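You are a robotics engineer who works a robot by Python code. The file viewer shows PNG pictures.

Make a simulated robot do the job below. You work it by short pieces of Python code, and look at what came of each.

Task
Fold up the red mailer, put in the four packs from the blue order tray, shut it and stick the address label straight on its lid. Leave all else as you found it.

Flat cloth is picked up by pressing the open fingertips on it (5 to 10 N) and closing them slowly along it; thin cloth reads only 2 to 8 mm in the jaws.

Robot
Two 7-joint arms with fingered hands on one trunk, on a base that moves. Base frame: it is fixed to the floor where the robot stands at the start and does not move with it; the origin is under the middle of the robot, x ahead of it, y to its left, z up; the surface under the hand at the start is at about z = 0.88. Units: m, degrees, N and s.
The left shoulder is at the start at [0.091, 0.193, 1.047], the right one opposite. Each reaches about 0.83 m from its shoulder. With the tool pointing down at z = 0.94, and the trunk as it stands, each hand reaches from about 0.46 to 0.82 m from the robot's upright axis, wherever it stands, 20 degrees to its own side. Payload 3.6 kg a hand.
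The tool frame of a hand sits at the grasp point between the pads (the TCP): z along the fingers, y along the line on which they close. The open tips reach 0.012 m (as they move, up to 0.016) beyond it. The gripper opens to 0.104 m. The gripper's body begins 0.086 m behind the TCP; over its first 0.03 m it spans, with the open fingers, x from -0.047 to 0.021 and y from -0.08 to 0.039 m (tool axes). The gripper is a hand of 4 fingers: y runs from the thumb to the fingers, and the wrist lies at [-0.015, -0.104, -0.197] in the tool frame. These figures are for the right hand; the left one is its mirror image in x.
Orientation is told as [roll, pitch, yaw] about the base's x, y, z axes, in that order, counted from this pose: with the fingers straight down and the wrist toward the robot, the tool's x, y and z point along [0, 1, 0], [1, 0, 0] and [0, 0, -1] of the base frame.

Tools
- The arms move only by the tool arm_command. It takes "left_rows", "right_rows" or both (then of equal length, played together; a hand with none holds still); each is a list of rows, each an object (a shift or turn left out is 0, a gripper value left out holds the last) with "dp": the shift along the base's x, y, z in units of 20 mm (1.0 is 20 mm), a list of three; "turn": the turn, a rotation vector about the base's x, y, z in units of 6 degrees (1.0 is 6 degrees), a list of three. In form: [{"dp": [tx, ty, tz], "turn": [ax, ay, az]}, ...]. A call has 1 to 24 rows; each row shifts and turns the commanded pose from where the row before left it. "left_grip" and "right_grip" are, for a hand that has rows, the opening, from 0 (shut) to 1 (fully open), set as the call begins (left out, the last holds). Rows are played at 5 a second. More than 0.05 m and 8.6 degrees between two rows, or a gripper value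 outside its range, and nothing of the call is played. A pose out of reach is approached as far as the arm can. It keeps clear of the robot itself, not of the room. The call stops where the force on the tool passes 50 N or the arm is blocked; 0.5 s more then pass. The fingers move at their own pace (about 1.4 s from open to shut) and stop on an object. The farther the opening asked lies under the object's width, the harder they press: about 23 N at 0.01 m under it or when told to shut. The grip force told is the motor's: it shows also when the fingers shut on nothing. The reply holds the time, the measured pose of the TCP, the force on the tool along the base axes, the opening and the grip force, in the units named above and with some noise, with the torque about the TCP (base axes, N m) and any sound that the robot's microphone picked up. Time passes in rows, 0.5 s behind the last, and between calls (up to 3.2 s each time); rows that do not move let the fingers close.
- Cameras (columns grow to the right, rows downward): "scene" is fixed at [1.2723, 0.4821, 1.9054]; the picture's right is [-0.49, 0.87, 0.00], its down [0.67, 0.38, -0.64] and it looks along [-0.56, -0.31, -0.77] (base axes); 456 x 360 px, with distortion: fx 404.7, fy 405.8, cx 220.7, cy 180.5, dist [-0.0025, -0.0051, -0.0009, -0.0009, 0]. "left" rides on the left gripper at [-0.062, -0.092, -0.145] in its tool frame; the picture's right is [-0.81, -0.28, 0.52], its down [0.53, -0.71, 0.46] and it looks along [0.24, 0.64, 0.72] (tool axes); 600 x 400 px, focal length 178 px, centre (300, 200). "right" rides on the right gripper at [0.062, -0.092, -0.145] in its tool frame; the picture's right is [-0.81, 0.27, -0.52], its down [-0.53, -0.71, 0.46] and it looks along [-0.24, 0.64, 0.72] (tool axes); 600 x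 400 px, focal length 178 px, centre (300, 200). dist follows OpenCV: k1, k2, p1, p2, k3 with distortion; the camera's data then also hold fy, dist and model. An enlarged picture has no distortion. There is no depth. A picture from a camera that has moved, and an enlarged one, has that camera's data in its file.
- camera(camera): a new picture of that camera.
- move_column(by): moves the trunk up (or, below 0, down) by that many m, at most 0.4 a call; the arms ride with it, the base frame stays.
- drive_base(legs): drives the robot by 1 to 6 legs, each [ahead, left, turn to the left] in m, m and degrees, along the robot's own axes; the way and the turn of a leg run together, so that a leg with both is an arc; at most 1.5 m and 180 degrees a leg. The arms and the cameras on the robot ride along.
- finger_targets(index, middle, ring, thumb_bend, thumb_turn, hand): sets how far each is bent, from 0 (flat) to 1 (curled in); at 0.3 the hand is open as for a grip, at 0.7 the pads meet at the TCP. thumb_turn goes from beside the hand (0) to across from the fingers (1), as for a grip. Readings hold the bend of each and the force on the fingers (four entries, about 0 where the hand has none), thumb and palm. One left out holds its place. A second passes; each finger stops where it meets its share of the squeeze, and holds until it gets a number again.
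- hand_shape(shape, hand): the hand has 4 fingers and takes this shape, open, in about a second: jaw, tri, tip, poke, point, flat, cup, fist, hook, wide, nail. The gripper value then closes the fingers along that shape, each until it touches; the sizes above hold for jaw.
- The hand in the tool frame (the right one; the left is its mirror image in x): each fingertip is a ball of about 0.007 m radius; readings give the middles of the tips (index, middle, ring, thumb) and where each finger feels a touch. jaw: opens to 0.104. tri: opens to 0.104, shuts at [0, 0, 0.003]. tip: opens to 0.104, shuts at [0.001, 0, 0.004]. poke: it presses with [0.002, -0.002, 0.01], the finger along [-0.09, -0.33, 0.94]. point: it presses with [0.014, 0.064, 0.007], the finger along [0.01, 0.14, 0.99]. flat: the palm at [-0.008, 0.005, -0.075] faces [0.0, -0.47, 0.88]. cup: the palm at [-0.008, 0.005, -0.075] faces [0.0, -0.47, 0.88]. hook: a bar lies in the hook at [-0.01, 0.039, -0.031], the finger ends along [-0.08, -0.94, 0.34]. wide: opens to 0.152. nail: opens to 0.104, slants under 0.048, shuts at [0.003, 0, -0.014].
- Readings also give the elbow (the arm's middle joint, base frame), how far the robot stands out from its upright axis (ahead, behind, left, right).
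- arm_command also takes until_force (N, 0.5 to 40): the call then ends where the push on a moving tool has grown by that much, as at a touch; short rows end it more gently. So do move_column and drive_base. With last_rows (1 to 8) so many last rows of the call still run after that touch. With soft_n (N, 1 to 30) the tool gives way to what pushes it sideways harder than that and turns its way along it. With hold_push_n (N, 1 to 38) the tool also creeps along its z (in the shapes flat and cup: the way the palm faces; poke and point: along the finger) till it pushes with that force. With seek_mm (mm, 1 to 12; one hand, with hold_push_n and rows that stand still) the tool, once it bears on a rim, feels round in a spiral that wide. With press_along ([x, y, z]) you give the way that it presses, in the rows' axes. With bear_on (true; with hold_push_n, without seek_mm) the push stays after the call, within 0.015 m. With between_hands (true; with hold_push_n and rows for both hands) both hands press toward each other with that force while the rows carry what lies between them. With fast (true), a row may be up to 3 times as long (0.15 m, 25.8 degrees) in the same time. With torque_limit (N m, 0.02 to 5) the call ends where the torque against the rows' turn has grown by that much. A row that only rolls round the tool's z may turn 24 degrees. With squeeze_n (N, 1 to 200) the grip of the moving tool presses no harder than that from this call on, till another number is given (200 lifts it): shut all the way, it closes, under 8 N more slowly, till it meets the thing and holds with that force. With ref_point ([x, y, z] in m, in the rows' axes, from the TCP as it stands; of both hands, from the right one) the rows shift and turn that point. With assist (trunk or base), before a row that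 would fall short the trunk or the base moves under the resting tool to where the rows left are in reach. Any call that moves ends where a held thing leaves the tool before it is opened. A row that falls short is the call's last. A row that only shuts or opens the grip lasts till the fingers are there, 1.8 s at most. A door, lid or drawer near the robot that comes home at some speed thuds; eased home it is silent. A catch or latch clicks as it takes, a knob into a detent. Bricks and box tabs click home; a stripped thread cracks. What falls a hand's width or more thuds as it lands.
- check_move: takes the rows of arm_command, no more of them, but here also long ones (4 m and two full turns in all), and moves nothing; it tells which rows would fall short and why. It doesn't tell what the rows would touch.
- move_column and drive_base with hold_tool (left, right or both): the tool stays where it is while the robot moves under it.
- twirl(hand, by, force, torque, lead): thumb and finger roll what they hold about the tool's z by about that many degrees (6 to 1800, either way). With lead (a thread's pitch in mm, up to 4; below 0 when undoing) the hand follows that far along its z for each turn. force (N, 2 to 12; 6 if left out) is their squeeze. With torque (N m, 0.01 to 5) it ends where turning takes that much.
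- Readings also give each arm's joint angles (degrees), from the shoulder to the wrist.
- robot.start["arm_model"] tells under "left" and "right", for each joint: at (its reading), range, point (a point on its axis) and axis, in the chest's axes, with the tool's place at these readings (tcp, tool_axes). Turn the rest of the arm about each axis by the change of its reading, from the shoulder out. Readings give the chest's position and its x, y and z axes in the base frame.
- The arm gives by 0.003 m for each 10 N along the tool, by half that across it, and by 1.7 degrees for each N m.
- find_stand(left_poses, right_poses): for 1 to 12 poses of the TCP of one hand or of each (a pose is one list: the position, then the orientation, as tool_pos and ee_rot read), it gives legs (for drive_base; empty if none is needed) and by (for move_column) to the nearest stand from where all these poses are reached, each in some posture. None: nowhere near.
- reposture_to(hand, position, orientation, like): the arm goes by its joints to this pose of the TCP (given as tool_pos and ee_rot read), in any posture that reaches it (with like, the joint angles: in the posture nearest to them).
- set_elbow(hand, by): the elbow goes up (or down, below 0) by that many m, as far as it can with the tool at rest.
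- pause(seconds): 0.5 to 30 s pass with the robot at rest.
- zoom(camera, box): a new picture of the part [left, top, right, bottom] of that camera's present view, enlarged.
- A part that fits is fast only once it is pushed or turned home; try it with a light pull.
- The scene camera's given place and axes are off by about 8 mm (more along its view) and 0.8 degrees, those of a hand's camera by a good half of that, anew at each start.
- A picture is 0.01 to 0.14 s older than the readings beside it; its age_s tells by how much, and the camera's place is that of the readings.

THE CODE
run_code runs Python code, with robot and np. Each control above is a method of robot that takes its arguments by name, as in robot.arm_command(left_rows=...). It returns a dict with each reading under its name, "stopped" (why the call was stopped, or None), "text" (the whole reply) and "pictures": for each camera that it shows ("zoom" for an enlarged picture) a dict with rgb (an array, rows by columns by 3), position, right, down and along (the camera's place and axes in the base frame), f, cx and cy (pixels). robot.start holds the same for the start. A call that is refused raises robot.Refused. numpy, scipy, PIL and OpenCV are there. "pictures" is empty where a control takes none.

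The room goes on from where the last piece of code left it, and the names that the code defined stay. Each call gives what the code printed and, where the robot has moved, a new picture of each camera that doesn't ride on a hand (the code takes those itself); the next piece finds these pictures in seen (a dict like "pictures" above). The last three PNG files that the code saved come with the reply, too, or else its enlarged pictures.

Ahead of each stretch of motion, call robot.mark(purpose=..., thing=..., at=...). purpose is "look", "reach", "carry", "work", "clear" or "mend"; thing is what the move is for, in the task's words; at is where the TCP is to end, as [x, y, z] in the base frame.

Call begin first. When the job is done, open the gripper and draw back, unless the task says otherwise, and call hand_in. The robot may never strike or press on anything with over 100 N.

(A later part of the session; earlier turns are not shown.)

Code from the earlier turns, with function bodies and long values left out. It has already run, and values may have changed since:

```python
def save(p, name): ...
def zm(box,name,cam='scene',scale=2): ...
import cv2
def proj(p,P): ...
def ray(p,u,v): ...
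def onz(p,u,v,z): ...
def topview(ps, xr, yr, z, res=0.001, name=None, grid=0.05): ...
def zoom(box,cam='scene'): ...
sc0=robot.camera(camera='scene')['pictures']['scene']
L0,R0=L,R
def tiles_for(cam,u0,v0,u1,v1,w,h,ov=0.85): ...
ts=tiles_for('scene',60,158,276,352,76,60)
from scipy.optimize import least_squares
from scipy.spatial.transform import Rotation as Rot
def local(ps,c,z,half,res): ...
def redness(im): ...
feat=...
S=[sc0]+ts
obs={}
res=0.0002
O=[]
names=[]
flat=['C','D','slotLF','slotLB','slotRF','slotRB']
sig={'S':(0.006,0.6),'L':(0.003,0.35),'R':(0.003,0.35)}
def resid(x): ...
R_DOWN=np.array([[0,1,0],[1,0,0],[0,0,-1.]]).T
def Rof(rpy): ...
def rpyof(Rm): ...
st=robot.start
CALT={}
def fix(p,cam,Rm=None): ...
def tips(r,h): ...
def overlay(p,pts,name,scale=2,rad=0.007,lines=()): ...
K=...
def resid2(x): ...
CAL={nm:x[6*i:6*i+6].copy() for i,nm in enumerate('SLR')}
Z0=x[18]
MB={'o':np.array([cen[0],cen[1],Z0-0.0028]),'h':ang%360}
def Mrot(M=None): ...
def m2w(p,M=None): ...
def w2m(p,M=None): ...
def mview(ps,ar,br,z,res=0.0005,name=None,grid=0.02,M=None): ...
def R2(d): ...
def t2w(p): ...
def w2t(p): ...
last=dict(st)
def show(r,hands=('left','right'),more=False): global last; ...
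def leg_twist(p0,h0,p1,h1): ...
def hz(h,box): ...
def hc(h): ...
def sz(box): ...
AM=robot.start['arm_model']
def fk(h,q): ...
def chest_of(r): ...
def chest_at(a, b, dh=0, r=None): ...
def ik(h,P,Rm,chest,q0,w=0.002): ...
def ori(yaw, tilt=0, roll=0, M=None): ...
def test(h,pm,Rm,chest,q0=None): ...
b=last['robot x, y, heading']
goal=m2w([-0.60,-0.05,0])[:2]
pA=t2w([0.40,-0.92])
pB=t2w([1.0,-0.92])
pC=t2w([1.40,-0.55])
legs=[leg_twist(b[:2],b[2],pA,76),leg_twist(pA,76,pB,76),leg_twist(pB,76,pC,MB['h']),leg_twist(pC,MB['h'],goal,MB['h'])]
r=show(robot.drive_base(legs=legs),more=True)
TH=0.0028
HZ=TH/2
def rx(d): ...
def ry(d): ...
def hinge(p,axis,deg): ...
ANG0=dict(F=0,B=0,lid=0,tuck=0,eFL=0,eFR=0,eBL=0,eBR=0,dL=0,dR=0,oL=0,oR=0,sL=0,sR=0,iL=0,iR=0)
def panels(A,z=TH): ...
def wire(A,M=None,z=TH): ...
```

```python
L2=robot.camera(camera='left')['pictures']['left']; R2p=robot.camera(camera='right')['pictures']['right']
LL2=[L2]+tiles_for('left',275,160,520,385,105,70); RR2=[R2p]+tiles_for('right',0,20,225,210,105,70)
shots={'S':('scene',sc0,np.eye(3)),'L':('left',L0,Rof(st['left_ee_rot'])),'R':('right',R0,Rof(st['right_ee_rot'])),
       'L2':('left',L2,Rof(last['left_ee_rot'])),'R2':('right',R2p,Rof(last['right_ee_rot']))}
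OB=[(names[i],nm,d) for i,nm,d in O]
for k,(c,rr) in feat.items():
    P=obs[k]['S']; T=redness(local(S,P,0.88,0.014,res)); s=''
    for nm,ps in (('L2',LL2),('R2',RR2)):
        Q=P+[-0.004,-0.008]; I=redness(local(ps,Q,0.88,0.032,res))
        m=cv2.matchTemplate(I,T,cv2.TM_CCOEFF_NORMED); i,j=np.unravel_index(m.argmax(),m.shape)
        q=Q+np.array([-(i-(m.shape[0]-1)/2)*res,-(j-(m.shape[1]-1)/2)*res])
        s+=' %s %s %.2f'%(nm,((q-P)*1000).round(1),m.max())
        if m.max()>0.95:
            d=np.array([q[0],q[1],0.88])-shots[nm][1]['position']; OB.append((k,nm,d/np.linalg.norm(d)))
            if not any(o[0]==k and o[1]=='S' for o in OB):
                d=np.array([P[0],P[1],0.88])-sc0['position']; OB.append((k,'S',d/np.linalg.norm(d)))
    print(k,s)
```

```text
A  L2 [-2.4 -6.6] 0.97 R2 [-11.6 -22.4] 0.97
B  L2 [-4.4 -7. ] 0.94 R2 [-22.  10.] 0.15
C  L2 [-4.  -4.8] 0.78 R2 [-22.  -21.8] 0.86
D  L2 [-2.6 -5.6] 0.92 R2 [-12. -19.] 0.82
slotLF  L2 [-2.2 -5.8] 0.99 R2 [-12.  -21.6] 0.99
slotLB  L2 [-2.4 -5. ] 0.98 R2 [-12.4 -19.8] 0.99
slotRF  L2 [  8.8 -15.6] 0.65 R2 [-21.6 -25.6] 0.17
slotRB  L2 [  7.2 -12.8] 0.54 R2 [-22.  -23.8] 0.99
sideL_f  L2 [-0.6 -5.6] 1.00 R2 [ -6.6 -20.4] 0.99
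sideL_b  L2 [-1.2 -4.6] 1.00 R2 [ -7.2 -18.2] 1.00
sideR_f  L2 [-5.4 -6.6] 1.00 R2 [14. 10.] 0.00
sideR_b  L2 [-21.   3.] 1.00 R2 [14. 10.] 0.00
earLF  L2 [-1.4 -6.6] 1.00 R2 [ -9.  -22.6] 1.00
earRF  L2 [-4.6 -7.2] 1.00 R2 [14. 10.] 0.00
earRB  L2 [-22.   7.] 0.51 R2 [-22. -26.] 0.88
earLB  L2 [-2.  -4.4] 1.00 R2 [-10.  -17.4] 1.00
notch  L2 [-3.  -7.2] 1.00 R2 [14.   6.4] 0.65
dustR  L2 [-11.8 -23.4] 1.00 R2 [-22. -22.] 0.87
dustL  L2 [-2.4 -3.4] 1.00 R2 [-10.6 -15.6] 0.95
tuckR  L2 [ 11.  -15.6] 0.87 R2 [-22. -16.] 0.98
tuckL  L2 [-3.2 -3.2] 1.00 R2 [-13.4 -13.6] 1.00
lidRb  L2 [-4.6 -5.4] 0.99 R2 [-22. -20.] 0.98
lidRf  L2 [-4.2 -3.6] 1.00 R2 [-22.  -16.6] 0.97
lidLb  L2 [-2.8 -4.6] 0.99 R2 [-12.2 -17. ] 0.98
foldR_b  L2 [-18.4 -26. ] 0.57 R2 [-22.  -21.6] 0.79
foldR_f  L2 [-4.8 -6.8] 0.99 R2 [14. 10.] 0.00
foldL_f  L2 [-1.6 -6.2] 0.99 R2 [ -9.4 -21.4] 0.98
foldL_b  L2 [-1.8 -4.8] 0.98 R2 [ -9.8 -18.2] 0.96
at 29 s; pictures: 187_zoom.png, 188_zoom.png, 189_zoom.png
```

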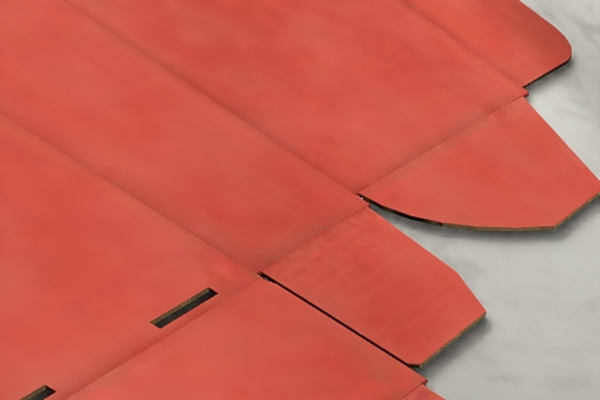

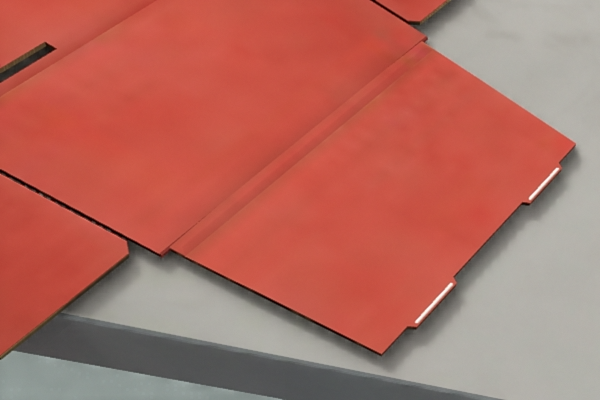

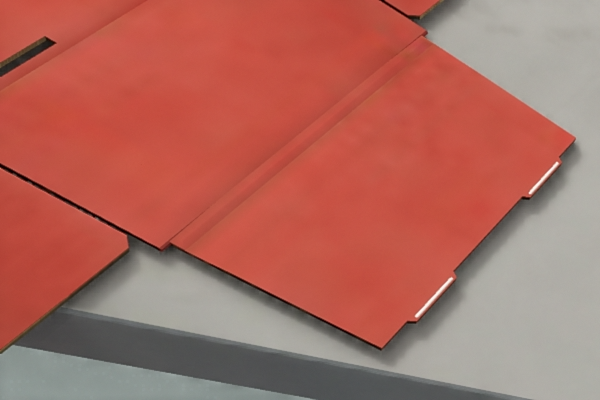

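```python
badn={('sideR_b','L2'),('dustR','L2'),('slotRB','R2'),('tuckR','R2'),('lidRb','R2'),('lidRf','R2')}
OB=[o for o in OB if (o[0],o[1]) not in badn]
nms=sorted({o[0] for o in OB}); sh=list(shots)
def campose(nm,x):
    cam,p,Rm=shots[nm]; i={'scene':0,'left':1,'right':2}[cam]; c=x[6*i:6*i+6]; e=x[19+6*sh.index(nm):25+6*sh.index(nm)]
    return p['position']+Rm@c[:3]+e[:3], Rot.from_rotvec(Rm@c[3:]+e[3:]).as_matrix()
N0=19+6*len(sh)
def resid3(x):
    cp={nm:campose(nm,x) for nm in sh}; P=x[N0:].reshape(-1,3); r=[]
    for k,nm,d in OB:
        o,Rm=cp[nm]; dd=Rm@d; v=P[nms.index(k)]-o; r.append((v-dd*(v@dd))/0.0002)
    for i,nm in enumerate('SLR'): r.append(x[6*i:6*i+3]/sig[nm][0]); r.append(x[6*i+3:6*i+6]/np.radians(sig[nm][1]))
    e=x[19:N0].reshape(-1,6); r.append((e[:,:3]/0.0004).ravel()); r.append((e[:,3:]/np.radians(0.06)).ravel())
    r.append([(P[nms.index(k),2]-x[18])/0.0002 for k in flat+['A']])
    for nm,d,Q in K:
        o,Rm=cp[nm]; dd=Rm@d; v=Q-o; r.append((v-dd*(v@dd))/0.0008)
    return np.concatenate(r)
x0=np.concatenate([CAL['S'],CALT['left'],CALT['right'],[Z0],np.zeros(6*len(sh))]+[[*obs[k]['S'],0.883] for k in nms])
s3=least_squares(resid3,x0,loss='soft_l1',x_scale=0.001); x=s3.x
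CAL['S']=x[:6].copy(); CALT['left']=x[6:12].copy(); CALT['right']=x[12:18].copy(); Z0=x[18]
for c in (x[:6],x[6:12],x[12:18]): print((c[:3]*1000).round(1),np.degrees(c[3:]).round(2))
print(Z0,(x[19:N0].reshape(-1,6)*[1000,1000,1000,57,57,57]).round(2),(s3.fun[-36:]*0.8).round(1))
Pn=dict(zip(nms,x[N0:].reshape(-1,3)))
print({k:round((p[2]-Z0)*1000,1) for k,p in Pn.items()})
cen=(Pn['slotLF']+Pn['slotLB']+Pn['slotRF']+Pn['slotRB'])/4
bd=(Pn['sideR_f']-Pn['sideL_f']); ang=(np.degrees(np.arctan2(bd[1],bd[0]))-90)%360
print(cen,ang,np.linalg.norm(bd), w2m(cen))
MB={'o':np.array([cen[0],cen[1],Z0-0.0028]),'h':ang}
overlay(hz('left',[265,160,535,380]),[],'l.png',2,lines=wire({}))
```

```text
[ 1.3 -9.   5.3] [ 0.01  0.13 -0.6 ]
[ 1.5  2.3 -1.3] [-0.06  0.14  0.26]
[-5.4  6.1  2.2] [-0.29 -0.72 -0.07]
0.8833740061713794 [[ 0.01 -0.02  0.02  0.    0.   -0.  ]
 [-0.22  0.04 -0.04 -0.01  0.06 -0.01]
 [ 0.07 -0.29 -0.14 -0.05  0.02  0.01]
 [-0.2   0.15  0.06  0.01  0.06  0.01]
 [-0.1  -0.18  0.11 -0.01  0.05 -0.01]] [-1.2  0.2  0.9 -0.8 -0.1  0.8  0.7 -1.  -0.2 -0.2  0.2  0.  -0.7  0.1
  0.5  0.2 -0.6  0.4  2.4 -0.   0.4 -0.5 -0.2 -0.6 -0.5 -0.1 -0.6  1.6
 -0.4  0.4 -0.6  0.3 -0.7 -0.5  0.3 -0.7]
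{'A': np.float64(-0.1), 'C': np.float64(-0.5), 'D': np.float64(-0.1), 'dustL': np.float64(0.1), 'dustR': np.float64(0.1), 'earLB': np.float64(0.0), 'earLF': np.float64(-0.1), 'earRB': np.float64(-0.0), 'earRF': np.float64(0.2), 'foldL_b': np.float64(0.0), 'foldL_f': np.float64(-0.3), 'foldR_b': np.float64(-0.1), 'foldR_f': np.float64(-0.0), 'lidLb': np.float64(-0.3), 'lidRb': np.float64(-0.5), 'lidRf': np.float64(-0.3), 'notch': np.float64(-0.1), 'sideL_b': np.float64(-0.1), 'sideL_f': np.float64(-0.1), 'sideR_b': np.float64(-0.1), 'sideR_f': np.float64(-0.0), 'slotLB': np.float64(0.2), 'slotLF': np.float64(0.1), 'slotRB': np.float64(0.1), 'slotRF': np.float64(0.0), 'tuckL': np.float64(0.1), 'tuckR': np.float64(0.1)}
[ 0.84776787 -0.03840991  0.88349628] 145.03820397260964 0.584526270288801 [-0.00212697 -0.00100068  0.0031602 ]
at 29 s; pictures: l.png
```

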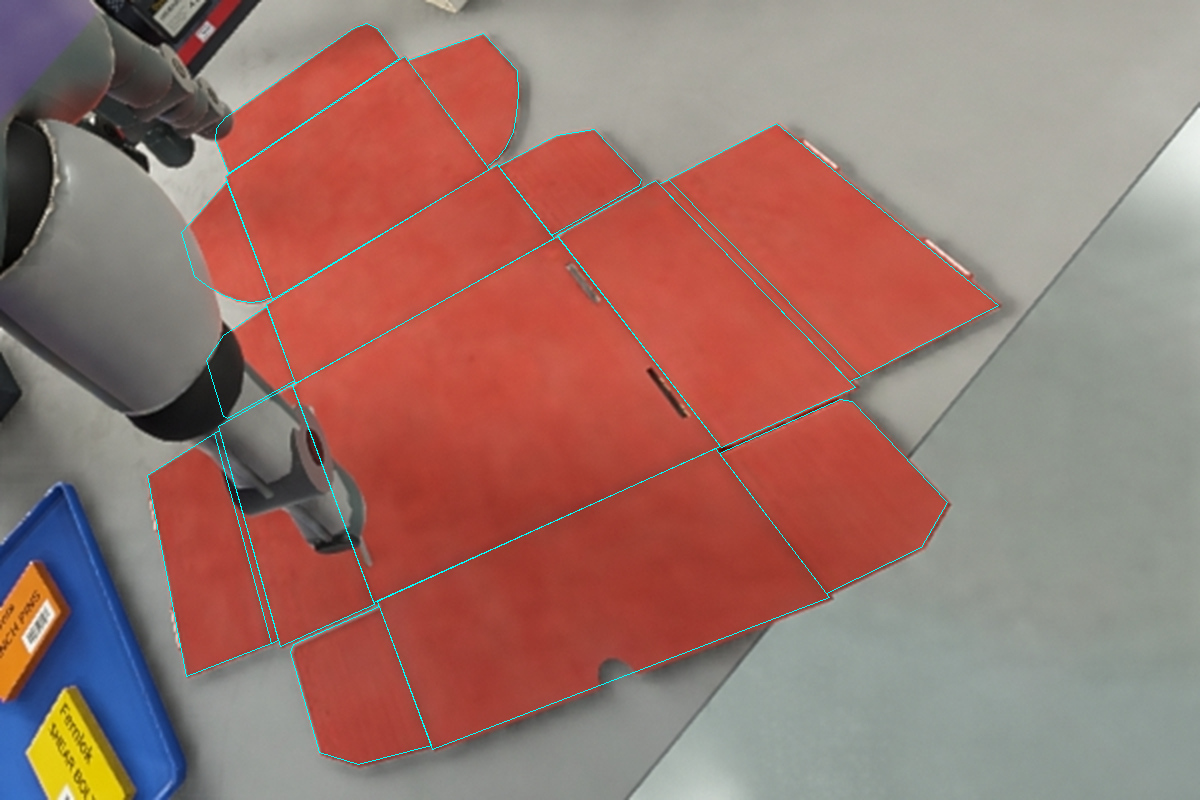

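```python
from scipy.interpolate import PchipInterpolator
from scipy.spatial.transform import Slerp
def pose(h): return np.asarray(last[h+'_tool_pos'],float),Rof(last[h+'_ee_rot'])
def dense(p0,R0,wps,smooth=True):
    Ps=np.array([p0]+[w[0] for w in wps]); Rs=Rot.from_matrix([R0]+[w[1] for w in wps])
    seg=np.maximum(np.linalg.norm(np.diff(Ps,axis=0),axis=1),(Rs[1:]*Rs[:-1].inv()).magnitude()*0.25)+1e-6
    s=np.concatenate([[0],np.cumsum(seg)]); u=np.linspace(0,s[-1],600)
    if smooth and len(s)>2: P=PchipInterpolator(s,w2m(Ps),axis=0)(u); P=m2w(P)
    else: P=np.stack([np.interp(u,s,Ps[:,i]) for i in range(3)],1)
    return P,Slerp(s,Rs)(np.clip(u,0,s[-1]))
def cost(P,Rs,v,w):
    d=np.linalg.norm(np.diff(P,axis=0),axis=1)/v; a=np.degrees((Rs[1:]*Rs[:-1].inv()).magnitude())/w
    return np.concatenate([[0],np.cumsum(np.maximum(d,a)+1e-9)])
def sample(P,Rs,c,n,ease):
    wt=np.ones(n)
    if ease and n>=4: wt[0]=wt[-1]=0.5
    t=np.concatenate([[0],np.cumsum(wt)])/wt.sum()*c[-1]; idx=np.interp(t,c,np.arange(len(c)))
    Pq=np.stack([np.interp(idx,np.arange(len(c)),P[:,i]) for i in range(3)],1); Rq=Slerp(np.arange(len(c)),Rs)(np.clip(idx,0,len(c)-1))
    return [{'dp':((Pq[i+1]-Pq[i])/0.02).round(5).tolist(),'turn':(np.degrees((Rq[i+1]*Rq[i].inv()).as_rotvec())/6).round(5).tolist()} for i in range(n)]
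def plan(left=None,right=None,v=0.035,w=7.0,ease=True,smooth=True,start=None):
    D={}
    for h,wps in (('left',left),('right',right)):
        if wps:
            p0,R0=(start or {}).get(h) or pose(h); P,Rs=dense(p0,R0,wps,smooth); D[h]=(P,Rs,cost(P,Rs,v,w))
    n=int(np.ceil(max(d[2][-1] for d in D.values()))); n=max(n,1)
    if ease and n>=3: n+=1
    return {h+'_rows':sample(*d,n,ease) for h,d in D.items()}
def chk(rows):
    n=len(next(iter(rows.values()))); k=int(np.ceil(n/24))
    def merge(rs):
        out=[]
        for i in range(0,len(rs),k):
            dp=np.sum([r['dp'] for r in rs[i:i+k]],0); Rm=Rot.identity()
            for r in rs[i:i+k]: Rm=Rot.from_rotvec(np.radians(6*np.array(r['turn'])))*Rm
            out.append({'dp':dp.tolist(),'turn':(np.degrees(Rm.as_rotvec())/6).tolist()})
        return out
    r=robot.check_move(**{a:merge(b) for a,b in rows.items()}); print('check(%d rows):'%n,r['text']); return r
def run(rows,quiet=False,**kw):
    global last
    n=len(next(iter(rows.values()))); k=int(np.ceil(n/24)); m=int(np.ceil(n/k))
    for i in range(0,n,m):
        r=robot.arm_command(**{a:b[i:i+m] for a,b in rows.items()},**kw); last=r
        if r['stopped']: break
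    if not quiet: show(r,[a[:-5] for a in rows])
    return r
def W(pm,Rm,tip=None):
    p=m2w(pm)
    if tip is not None: p=p-Rm@np.asarray(tip)
    return (p,Rm)
THUMB=np.array([0,-0.059,0.002])
lw=[W([0.0,0.05,0.14],ori(-60)),W([0.015,0.06,0.022],ori(-70))]
rw=[W([-0.26,-0.30,0.10],ori(30,35),THUMB),W([-0.25,-0.18,0.0],ori(40,55),THUMB)]
rows=plan(lw,rw); chk(rows)
```

```text
check(13 rows): right hand would fall short: row 7, 8, 9, 10, 11, 12, 13 (row 7: joint 4 at its end (1 is at the shoulder); short by 0.036 m and 6.0 degrees; another posture of the arm reaches the last pose; with assist the robot looks for a place from which the rows are in reach)
left fingertips at the last pose, as now bent (base frame): [[0.822, -0.025, 0.899], [0.805, -0.02, 0.898], [0.789, -0.014, 0.902], [0.786, -0.137, 0.9]]
right fingertips at the last pose, as now bent (base frame): [[1.09, -0.047, 0.976], [1.087, -0.031, 0.976], [1.089, -0.013, 0.979], [1.157, -0.036, 0.881]]
at 29 s; pictures: scene
```

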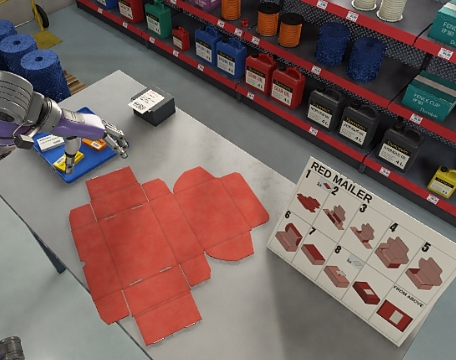

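```python
def sim(h,wps,n=8):
    p0,R0=pose(h); P,Rs=dense(p0,R0,wps); q=np.asarray(last[h+'_joint angles'],float); ch=chest_of(last)
    idx=np.linspace(0,len(P)-1,n*3+1).astype(int)
    for c,i in enumerate(idx):
        q,ep,er,pts=ik(h,P[i],Rs[i].as_matrix(),ch,q)
        if c%3==0: print(w2m(P[i]).round(3),q.round().astype(int),'%.3f %.1f'%(ep,er),'el',w2m(pts[3]).round(2),'wr',w2m(pts[5]).round(2))
rw=[W([-0.21,-0.36,0.09],ori(30,30),THUMB),W([-0.22,-0.175,-0.008],ori(45,55),THUMB)]
rows=plan(lw,rw); chk(rows); sim('right',rw); sim('left',lw,4)
```

```text
check(14 rows): every row is in reach
left fingertips at the last pose, as now bent (base frame): [[0.822, -0.025, 0.899], [0.805, -0.02, 0.898], [0.789, -0.015, 0.902], [0.786, -0.137, 0.9]]
right fingertips at the last pose, as now bent (base frame): [[1.063, -0.04, 0.968], [1.059, -0.024, 0.968], [1.059, -0.006, 0.971], [1.129, -0.023, 0.873]]
[-0.195 -0.461  0.317] [ 39 103  25 106 101 -84  21] 0.000 0.0 el [-0.54 -0.55  0.37] wr [-0.3  -0.47  0.51]
[-0.183 -0.44   0.262] [ 41  85  26 116  89 -85  19] 0.000 0.0 el [-0.52 -0.56  0.27] wr [-0.31 -0.47  0.44]
[-0.174 -0.413  0.211] [ 35  68  31 124  81 -83  13] 0.000 0.0 el [-0.51 -0.54  0.18] wr [-0.31 -0.47  0.38]
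[-0.169 -0.381  0.167] [ 28  56  33 129  76 -76   3] 0.000 0.0 el [-0.53 -0.51  0.12] wr [-0.32 -0.46  0.31]
[-0.167 -0.346  0.131] [ 23  46  31 132  76 -68  -9] 0.000 0.0 el [-0.54 -0.48  0.07] wr [-0.32 -0.45  0.26]
[-0.168 -0.307  0.102] [ 19  37  27 133  76 -61 -20] 0.000 0.0 el [-0.56 -0.45  0.04] wr [-0.33 -0.43  0.2 ]
[-0.174 -0.261  0.076] [ 15  29  22 134  78 -54 -31] 0.000 0.0 el [-0.58 -0.41  0.01] wr [-0.33 -0.4   0.15]
[-0.184 -0.209  0.056] [ 12  21  15 133  82 -49 -45] 0.000 0.0 el [-0.6  -0.37 -0.  ] wr [-0.34 -0.36  0.11]
[-0.197 -0.152  0.041] [  9  14   8 132  87 -45 -61] 0.000 0.0 el [-0.62 -0.33 -0.01] wr [-0.34 -0.32  0.07]
[-0.031 -0.022  0.387] [ 132    9  -46   71   51 -115   43] 0.000 0.0 el [-0.24  0.16  0.37] wr [-0.14 -0.    0.58]
[-0.02   0.013  0.298] [ 116   21  -42   85   59 -104   26] 0.000 0.0 el [-0.24  0.23  0.29] wr [-0.11  0.07  0.5 ]
[-0.009  0.038  0.208] [103  27 -39  86  68 -93   0] 0.000 0.0 el [-0.25  0.26  0.23] wr [-0.07  0.12  0.41]
[0.003 0.053 0.116] [ 95  28 -39  77  74 -87 -27] 0.000 0.0 el [-0.27  0.26  0.19] wr [-0.03  0.15  0.31]
[0.015 0.06  0.022] [ 88  26 -40  66  76 -81 -45] 0.000 0.0 el [-0.27  0.25  0.15] wr [-0.01  0.16  0.22]
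at 29 s; pictures: scene
```

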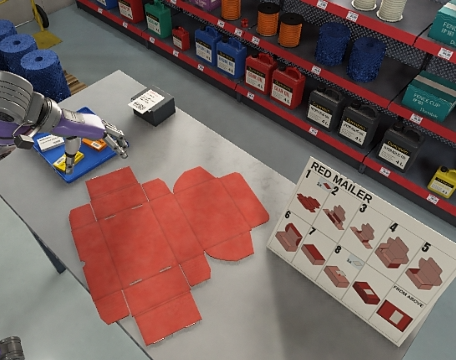

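```python
robot.mark(purpose='reach',thing='red mailer',at=m2w([0.015,0.06,0.013]).tolist())
r=run(rows,left_grip=0.67)
def push(h,dm,n,**kw):
    d=(Mrot()@np.asarray(dm,float))/n/0.02
    return show(robot.arm_command(**{h+'_rows':[{'dp':d.tolist()}]*n},**kw),[h])
r=push('left',[0,0,-0.014],4,until_force=5)
print(w2m(tips(r,'left')).round(4), r['left_bend'])
```

```text
t=32.1 stop=None
 left M[0.0141 0.0616 0.0215] rpy[-0.1  0.  75. ] F[0.3 0.7 0.5] w0.0704 ff[0.1, 0.0, 0.1, 0.0, 0.1, 0.1] j[ 92  29 -49  66  82 -76 -44] el[-0.27  0.27  0.17]
 right M[-0.1992 -0.1506  0.0426] rpy[ 1.000e-01 -5.500e+01 -1.702e+02] F[-0.5  0.   0.5] w0.1036 ff[0.0, 0.1, 0.1, 0.0, 0.0, 0.0] j[  8  13   8 132  86 -46 -60] el[-0.62 -0.32 -0.01]
  left joints allow a turn about the tool's z of: [30.0, -180.0] | right joints allow a turn about the tool's z of: [30.0, -200.0]
t=33.5 stop=stopped in row 4 (left hand): the force on the tool changed by as much as was asked; the commanded pose now lies on the row's line, as far along as the tool got
 left M[0.0148 0.0604 0.0132] rpy[ 0.  -0.3 74.9] F[0.2 0.3 1.3] w0.0707 ff[0.1, 0.7, 0.0, 0.0, 0.1, 0.0] j[ 91  29 -49  66  82 -76 -45] el[-0.27  0.27  0.17]
  left joints allow a turn about the tool's z of: [30.0, -170.0] | stopped in row 4 (left hand): the force on the tool changed by as much as was asked; the commanded pose now lies on the row's line, as far along as the tool got
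[[ 0.0238  0.0187  0.0091]
 [ 0.0396  0.0245  0.0092]
 [ 0.0547  0.029   0.0131]
 [-0.      0.1001  0.0102]] [0.43, 0.43, 0.43, 0.42, 0.99]
at 34 s; pictures: scene
```

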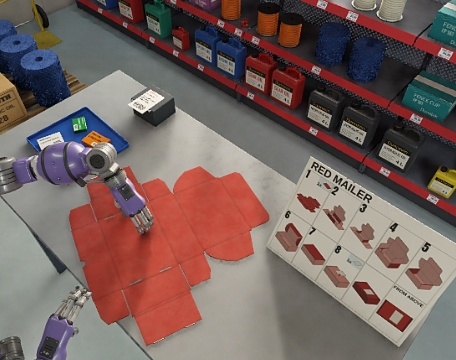

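```python
robot.mark(purpose='work',thing='red mailer',at=m2w([-0.02,0.005,0.012]).tolist())
d=Mrot()@np.array([-0.035,-0.055,0])/0.02
wt=np.array([0,0,0,0.5,1,1,1,1,1,0.5,0]); wt=wt/wt.sum()
r=show(robot.arm_command(left_rows=[{'dp':(d*k).tolist()} for k in wt],hold_push_n=10,bear_on=True))
print(w2m(tips(r,'left')).round(4), r['left_torque'])
M0=dict(MB)
Mg={'o':m2w([-0.035,-0.055,0]),'h':MB['h']}
overlay(sz([55,170,285,360]),[],'s.png',2,lines=wire({},Mg))
```

```text
t=36.2 stop=None
 left M[-0.0177  0.007   0.0143] rpy[ 0.4 -0.4 75. ] F[ 2.3  3.5 11.2] w0.0698 ff[0.1, 5.6, 0.0, 0.1, 5.2, 0.1] j[ 88  28 -50  79  77 -73 -33] el[-0.28  0.26  0.15]
 right M[-0.1995 -0.1507  0.0431] rpy[   0.   -54.9 -170.1] F[0.1 0.4 1.5] w0.1036 ff[0.0, 0.0, 0.0, 0.0, 0.0, 0.1] j[  9  13   8 132  86 -46 -60] el[-0.62 -0.32 -0.01]
  left joints allow a turn about the tool's z of: [50.0, -180.0]
[[-0.0086 -0.0346  0.0103]
 [ 0.0066 -0.0298  0.0101]
 [ 0.0222 -0.0244  0.0144]
 [-0.0327  0.0467  0.0112]] [-0.01, 0.07, -0.02]
at 36 s; pictures: scene, s.png
```

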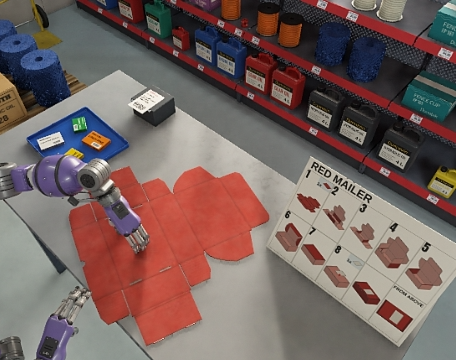

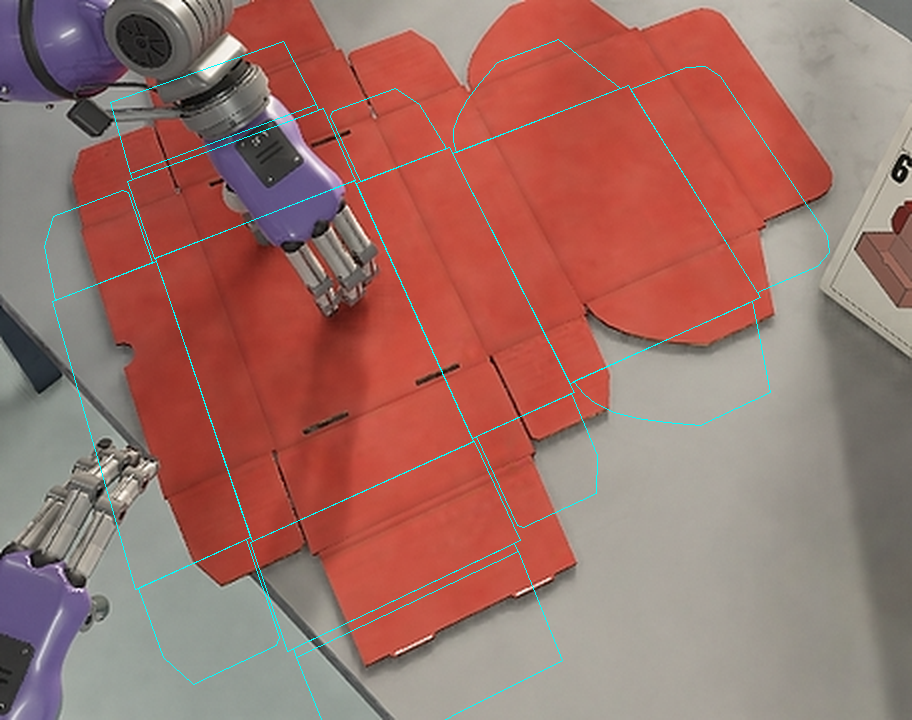

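```python
overlay(sz([55,150,285,355]),[],'s.png',2,lines=wire({}))
print(last['text'])
l=hc('left'); overlay(hz('left',[240,150,390,250]),tips(last,'left'),'l.png',2)
overlay(hc('right'),[],'r.png',2,lines=wire({}))
```

```text
time_s: 36.2
left_tool_pos: [0.8583, -0.0543, 0.8949]
left_ee_rot: [0.4, -0.4, 75.0]
left_force: [-3.9, -1.6, 11.2]
left_still pressing with: 10
left_torque: [-0.01, 0.07, -0.02]
left_gripper_width: 0.0698
left_grasp_force: 0.0
left_shape: jaw
left_bend: [0.43, 0.43, 0.43, 0.43, 0.99]
left_finger forces: [0.1, 5.6, 0.0, 0.1, 5.2, 0.1]
left_fingertips: [[-0.0057, 0.0422, 0.0043], [0.0103, 0.0429, 0.0046], [0.0268, 0.0431, 0.0004], [-0.0005, -0.0424, 0.0028]]
left_touch: [-, [0.0088, 0.0425, 0.012], -, [-0.0029, -0.0482, 0.0113]]
left_joint angles: [87.5, 28.2, -50.1, 78.7, 77.3, -73.4, -33.2]
left_elbow: [0.9308, -0.4133, 1.0311]
right_tool_pos: [1.0976, -0.0292, 0.9237]
right_ee_rot: [0.0, -54.9, -170.1]
right_force: [-0.3, -0.3, 1.5]
right_torque: [0.0, 0.02, 0.0]
right_gripper_width: 0.1036
right_grasp_force: 0.1
right_shape: jaw
right_bend: [0.3, 0.3, 0.3, 0.3, 0.97]
right_finger forces: [0.0, 0.0, 0.0, 0.0, 0.0, 0.1]
right_fingertips: [[0.0059, 0.058, 0.0033], [-0.0106, 0.0591, 0.0043], [-0.0288, 0.059, -0.0005], [-0.0008, -0.0588, 0.0028]]
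right_joint angles: [8.6, 13.1, 7.9, 132.0, 86.1, -46.3, -60.2]
right_elbow: [1.544, -0.1309, 0.8666]
left joints allow a turn about the tool's z of: [50.0, -180.0]
trunk travel left (down, up): [-0.395, 0.141]
robot x, y, heading: [1.3796, -0.3444, 144.1]
stands out: [0.651, 0.26, 0.4, 0.343]
chest position: [1.3366, -0.3142, 1.17]
chest axes: [[-0.7104, 0.5155, -0.4791], [-0.5872, -0.8094, -0.0002], [-0.3879, 0.2812, 0.8778]]
at 36 s; pictures: s.png, l.png, r.png
```

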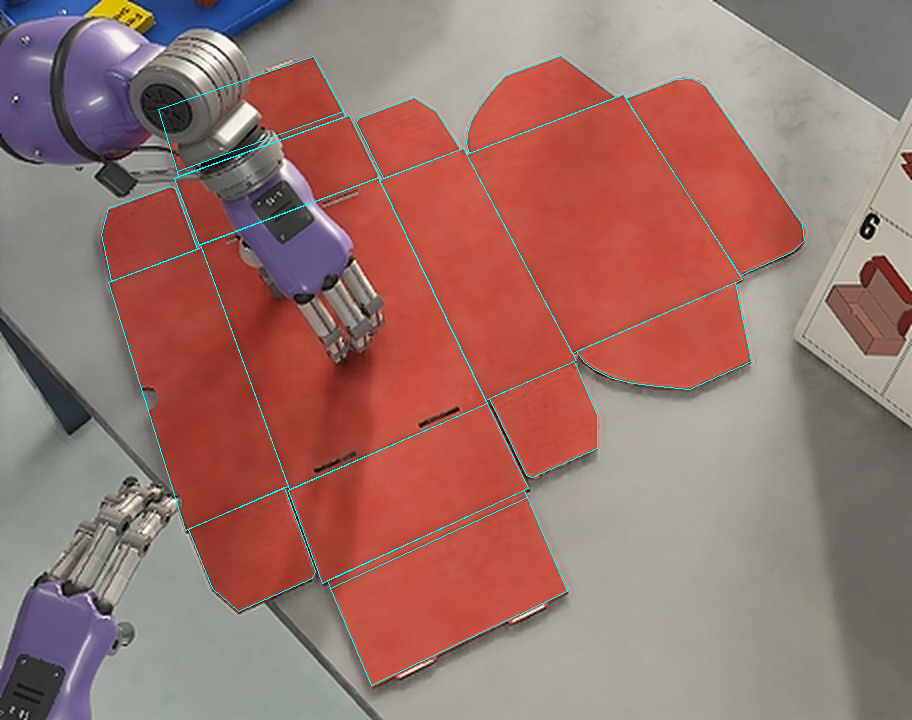

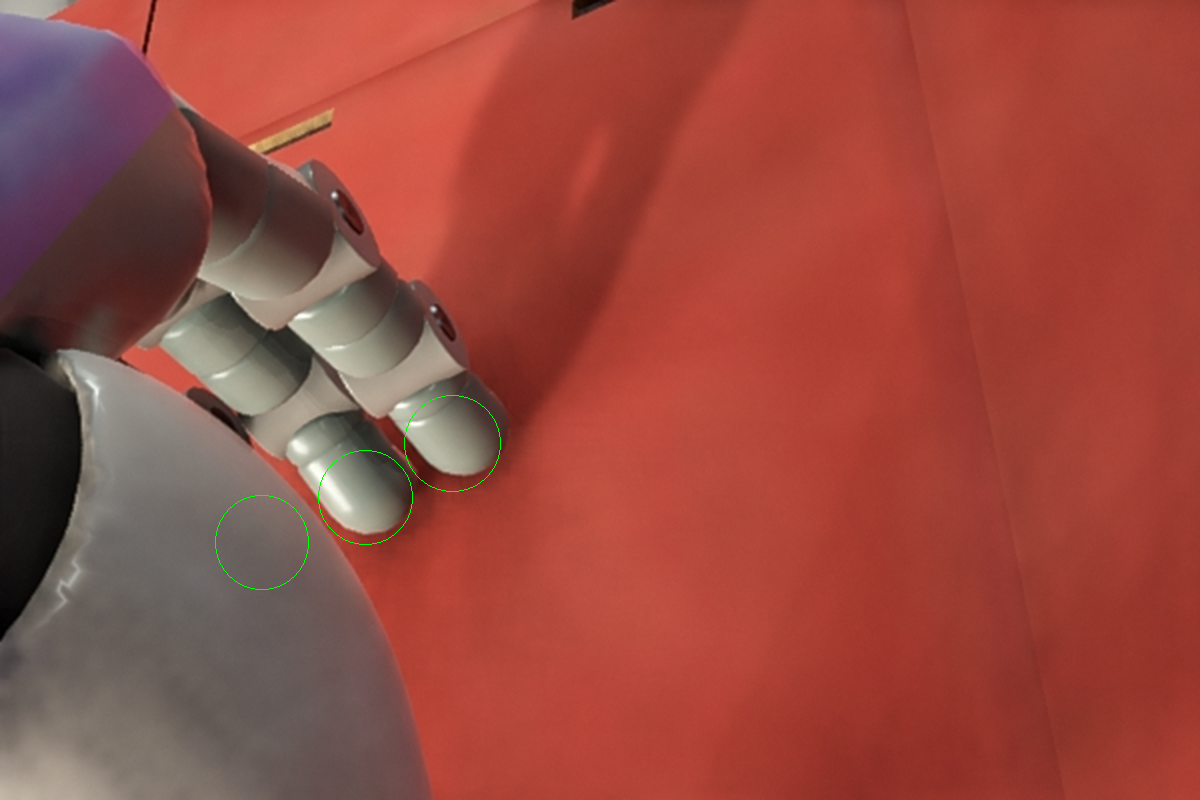

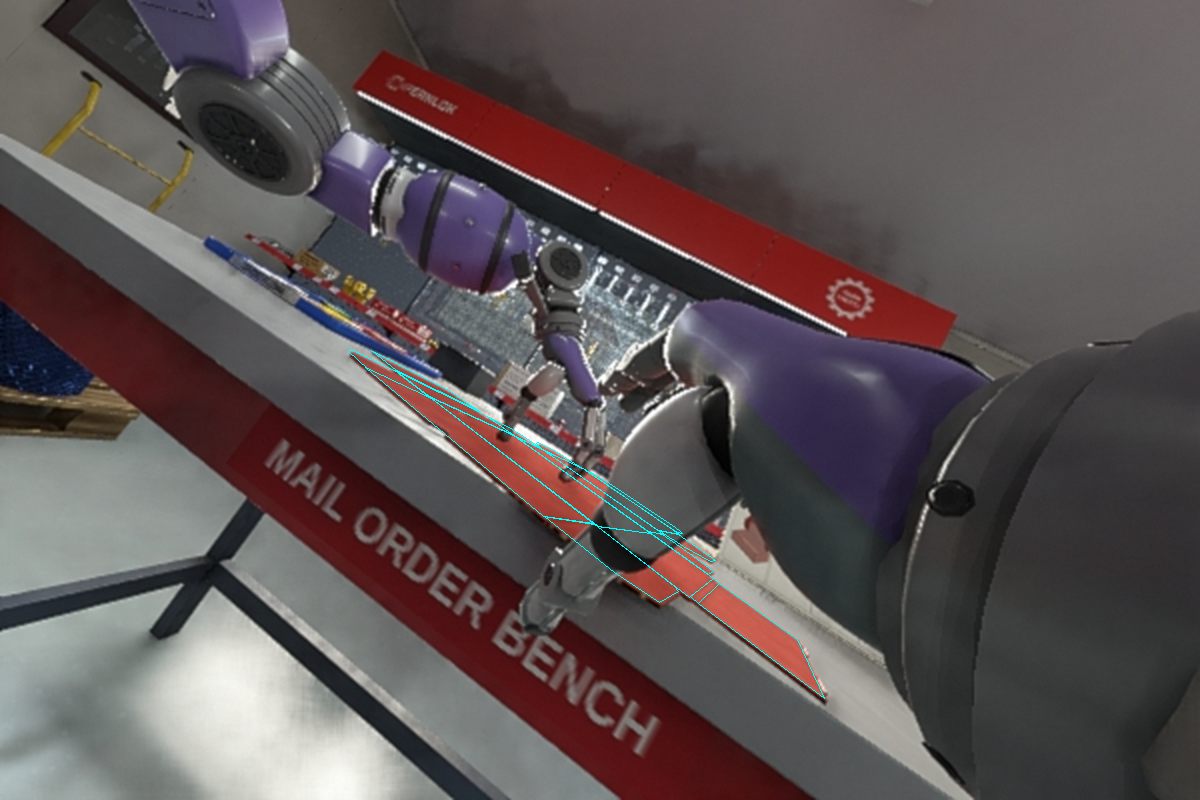

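```python
overlay(hz('right',[238,185,313,250]),tips(last,'left'),'r.png',2)
overlay(sz([125,205,165,245]),tips(last,'left'),'s.png',2)
```

```text
at 36 s; pictures: r.png, s.png
```

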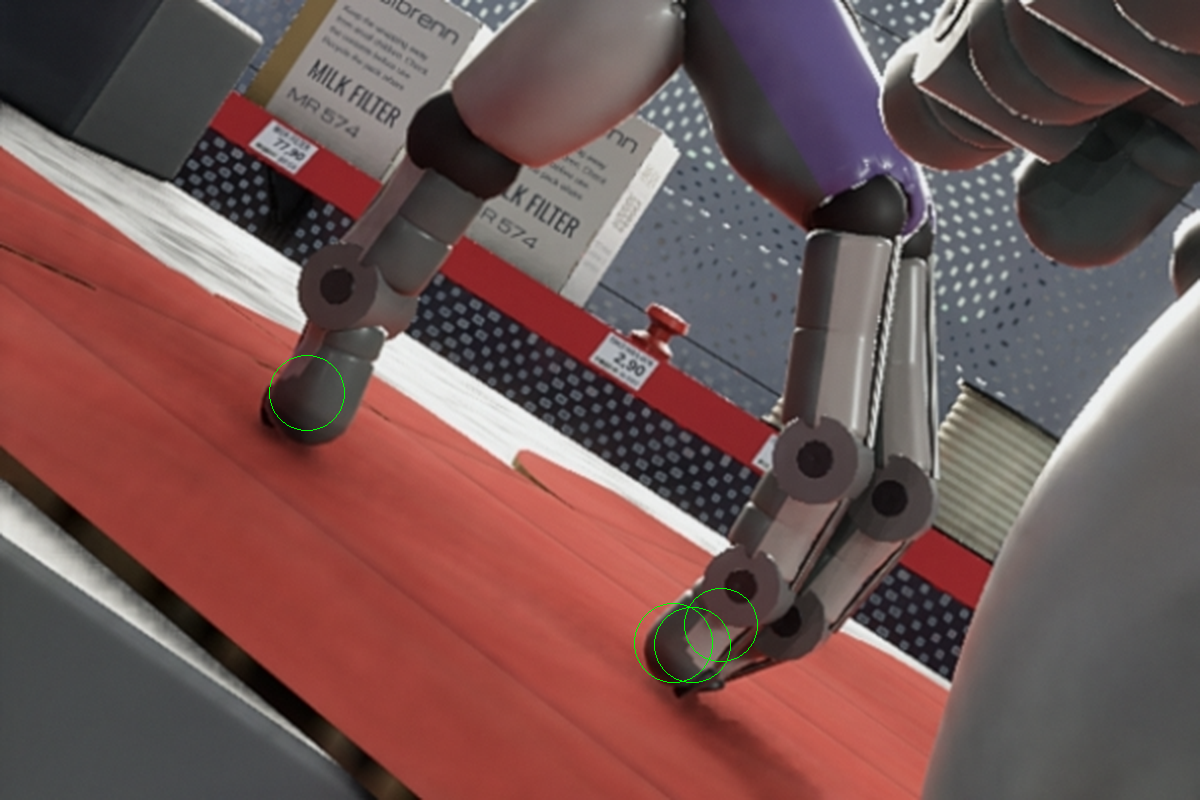

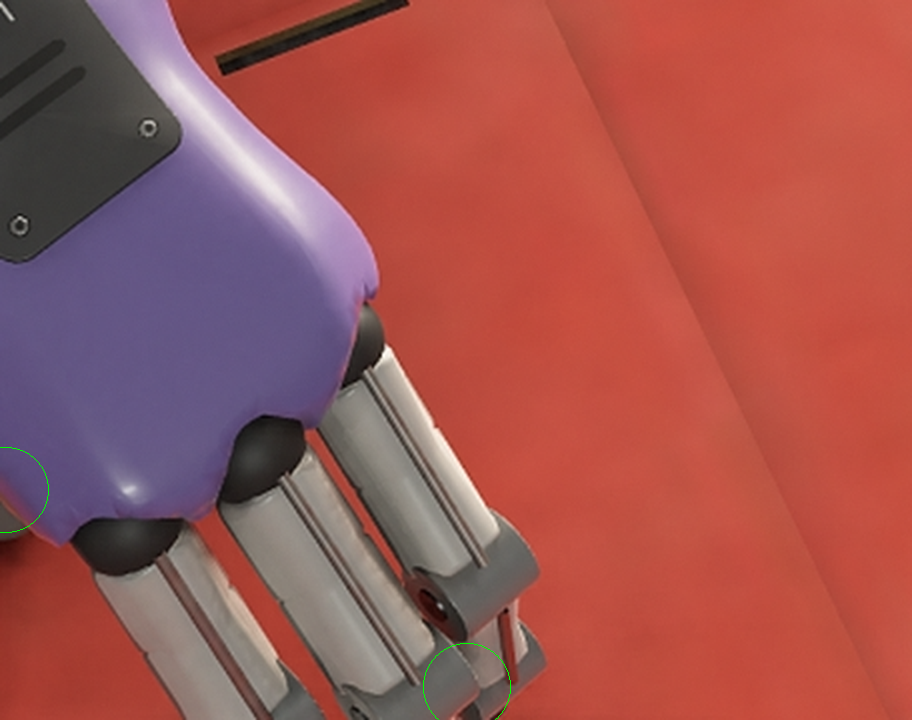

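```python
sF=[fix(p,'scene') for p in ts]
mview(sF,(-0.2,-0.04),(-0.33,-0.05),0.0,0.00025,'top.png',0.02)
rF=[fix(p,'right',shots['R2'][2]) for p in RR2]
mview(rF,(-0.2,-0.04),(-0.33,-0.05),0.0,0.00025,'topr.png',0.02)
```

```text
at 36 s; pictures: top.png, topr.png
```

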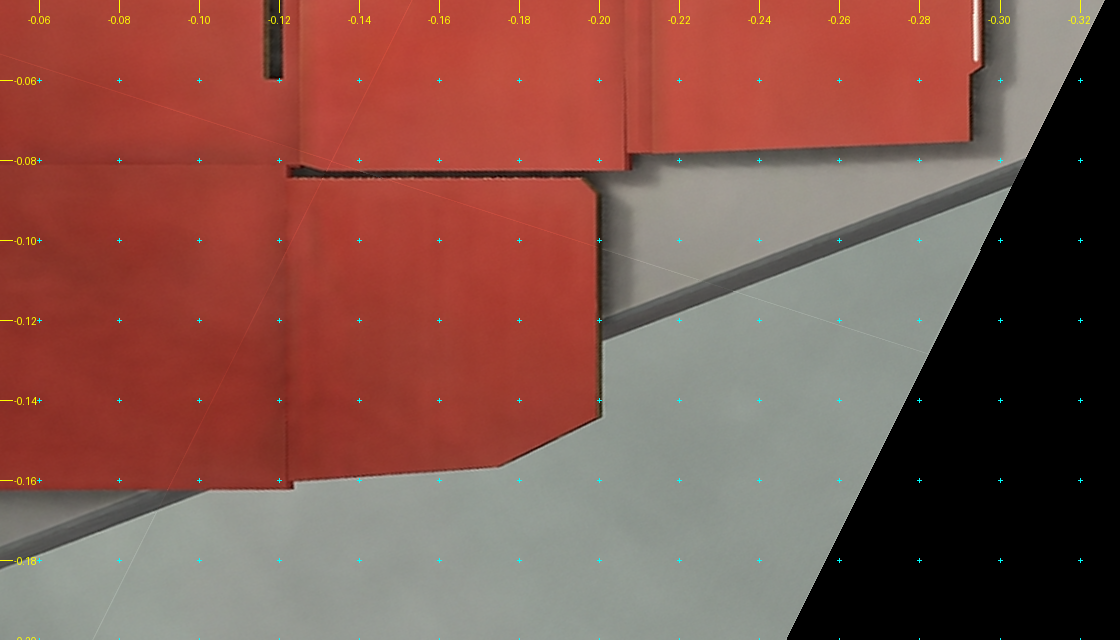

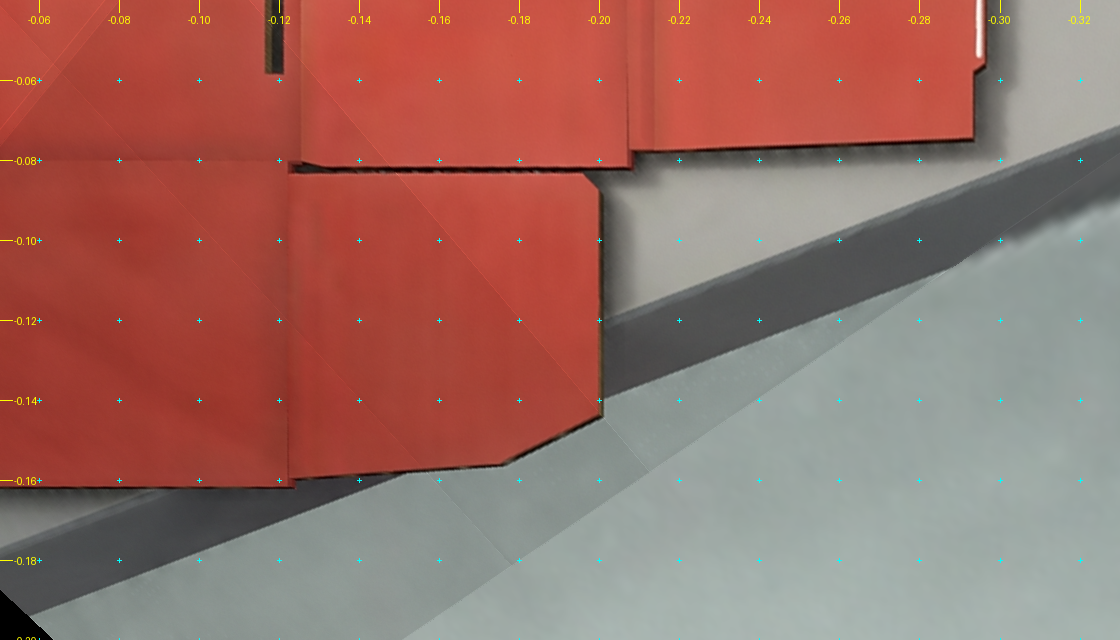

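```python
robot.mark(purpose='reach',thing='front wall of the red mailer',at=W([-0.157,-0.139,-0.014],ori(45,55),THUMB)[0].tolist())
lw=[W([-0.012,0.015,0.024],ori(-70)),W([0.016,0.055,0.024],ori(-70)),W([0.02,0.06,0.0155],ori(-70))]
rw=[W([-0.185,-0.155,-0.015],ori(45,55),THUMB),W([-0.157,-0.139,-0.015],ori(45,55),THUMB)]
r=run(plan(lw,rw,v=0.016))
def hold(h,n=10,rows=3,**kw):
    return show(robot.arm_command(**{h+'_rows':[{}]*rows},hold_push_n=n,bear_on=True,**kw),[h])
r=hold('left',10)
print(w2m(tips(r,'right')).round(4),r['right_force'])
overlay(hz('right',[230,240,335,330]),tips(last,'right'),'r.png',2,lines=wire({}))
```

```text
t=37.9 stop=None
 left M[0.0167 0.057  0.0122] rpy[-0.2 -0.2 74.7] F[-2.1 -1.   8.3] w0.0683 ff[0.0, 6.4, 0.1, 0.0, 1.9, 0.0] j[ 91  27 -48  64  82 -76 -46] el[-0.27  0.26  0.17]
 right M[-0.1346 -0.1178  0.0346] rpy[ 1.000e-01 -5.490e+01 -1.701e+02] F[-0.4  1.2 -0.7] w0.1036 ff[0.0, 0.0, 0.0, 0.1, 0.2, 0.0] j[ 21  13  -2 121  79 -42 -57] el[-0.56 -0.32 -0.02]
  left joints allow a turn about the tool's z of: [30.0, -170.0] | right joints allow a turn about the tool's z of: [20.0, -290.0]
t=39.0 stop=None
 left M[0.0168 0.0558 0.0143] rpy[-0.1 -0.3 74.7] F[-3.6 -1.9 12. ] w0.0723 ff[0.0, 9.8, 0.0, 0.2, 2.2, 0.0] j[ 91  27 -48  64  82 -76 -46] el[-0.27  0.26  0.17]
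  left joints allow a turn about the tool's z of: [30.0, -170.0]
[[-0.1139 -0.0883  0.0805]
 [-0.1012 -0.0989  0.0807]
 [-0.091  -0.1146  0.0834]
 [-0.1568 -0.1407 -0.0149]] [0.7, 0.4, 0.1]
at 39 s; pictures: scene, r.png
```

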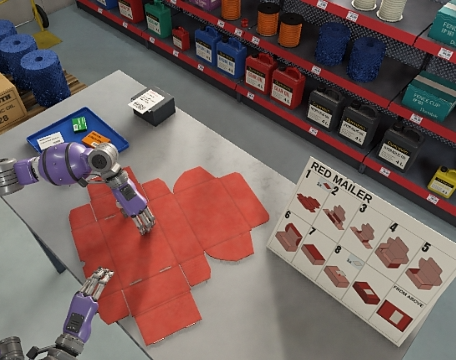

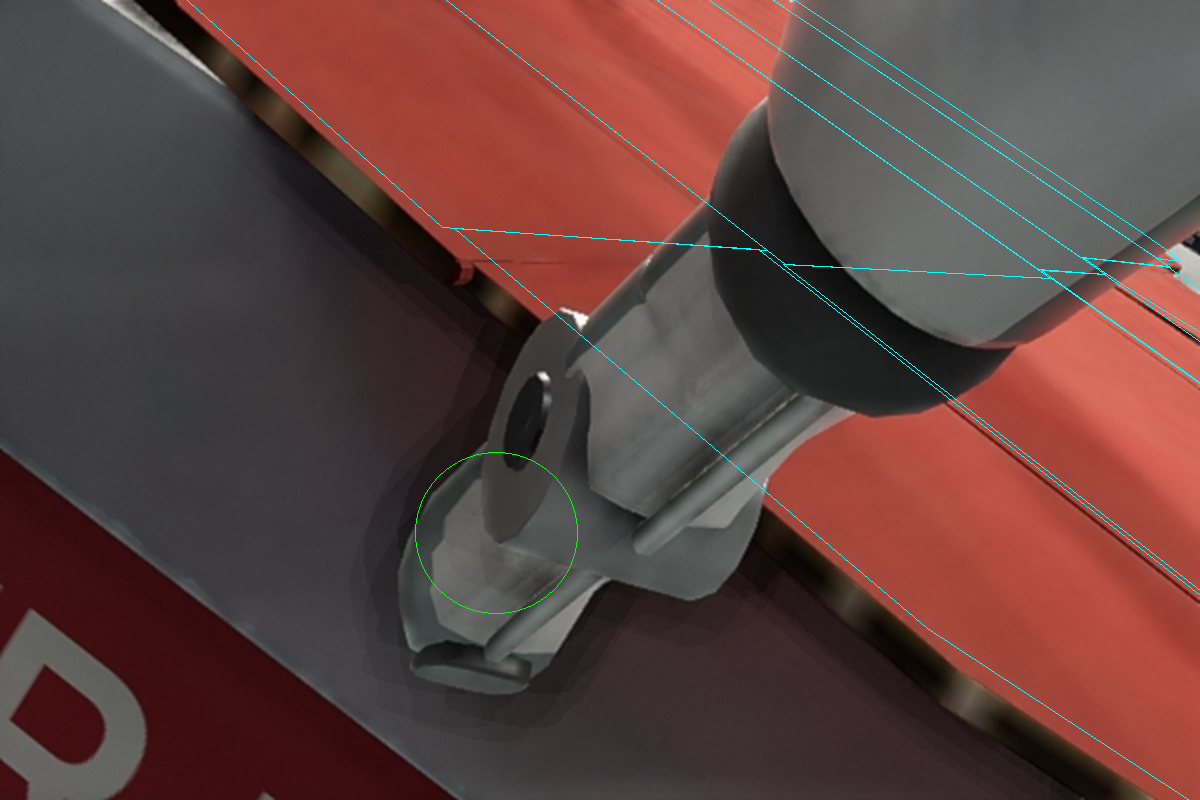

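```python
def pose(h):
    p=np.asarray(last[h+'_tool_pos'],float); Rm=Rof(last[h+'_ee_rot']); F=np.asarray(last[h+'_force'],float)
    if np.linalg.norm(F)>2.5:
        Ft=Rm.T@F; p=p-Rm@(Ft*[0.00015,0.00015,0.0003])
    return p,Rm
def farc(al,r=0.066,b=-0.097,off=0.0095):
    c,s=np.cos(np.radians(al)),np.sin(np.radians(al)); return [-0.0813-r*c-off*s,b,HZ+r*s-off*c]
Rt=ori(45,55)
robot.mark(purpose='work',thing='front wall of the red mailer',at=W(farc(112),Rt,THUMB)[0].tolist())
rw=[W([-0.157,-0.139,0.003],Rt,THUMB),W([-0.151,-0.127,0.013],Rt,THUMB),W(farc(32,b=-0.105),Rt,THUMB),W(farc(45),Rt,THUMB)]
r=run(plan(right=rw,v=0.007),until_force=8)
print(r['right_touch'] if 'right_touch' in r else None)
overlay(sz([55,170,225,340]),[],'s.png',2,lines=wire({'F':45}))
overlay(hc('right'),[],'r.png',2,lines=wire({'F':45}))
```

```text
t=42.9 stop=None
 right M[-0.1129 -0.0727  0.0908] rpy[   0.3  -54.8 -170.3] F[-2.4 -1.2 -1.9] w0.0968 ff[0.0, 0.1, 0.1, 0.1, 3.6, 0.1] j[ 32  14 -11 125  59 -41 -33] el[-0.5  -0.31 -0.02]
  right joints allow a turn about the tool's z of: [30.0, -300.0]
[None, None, None, [-0.0032, -0.053, -0.0017]]
at 44 s; pictures: scene, s.png, r.png
```

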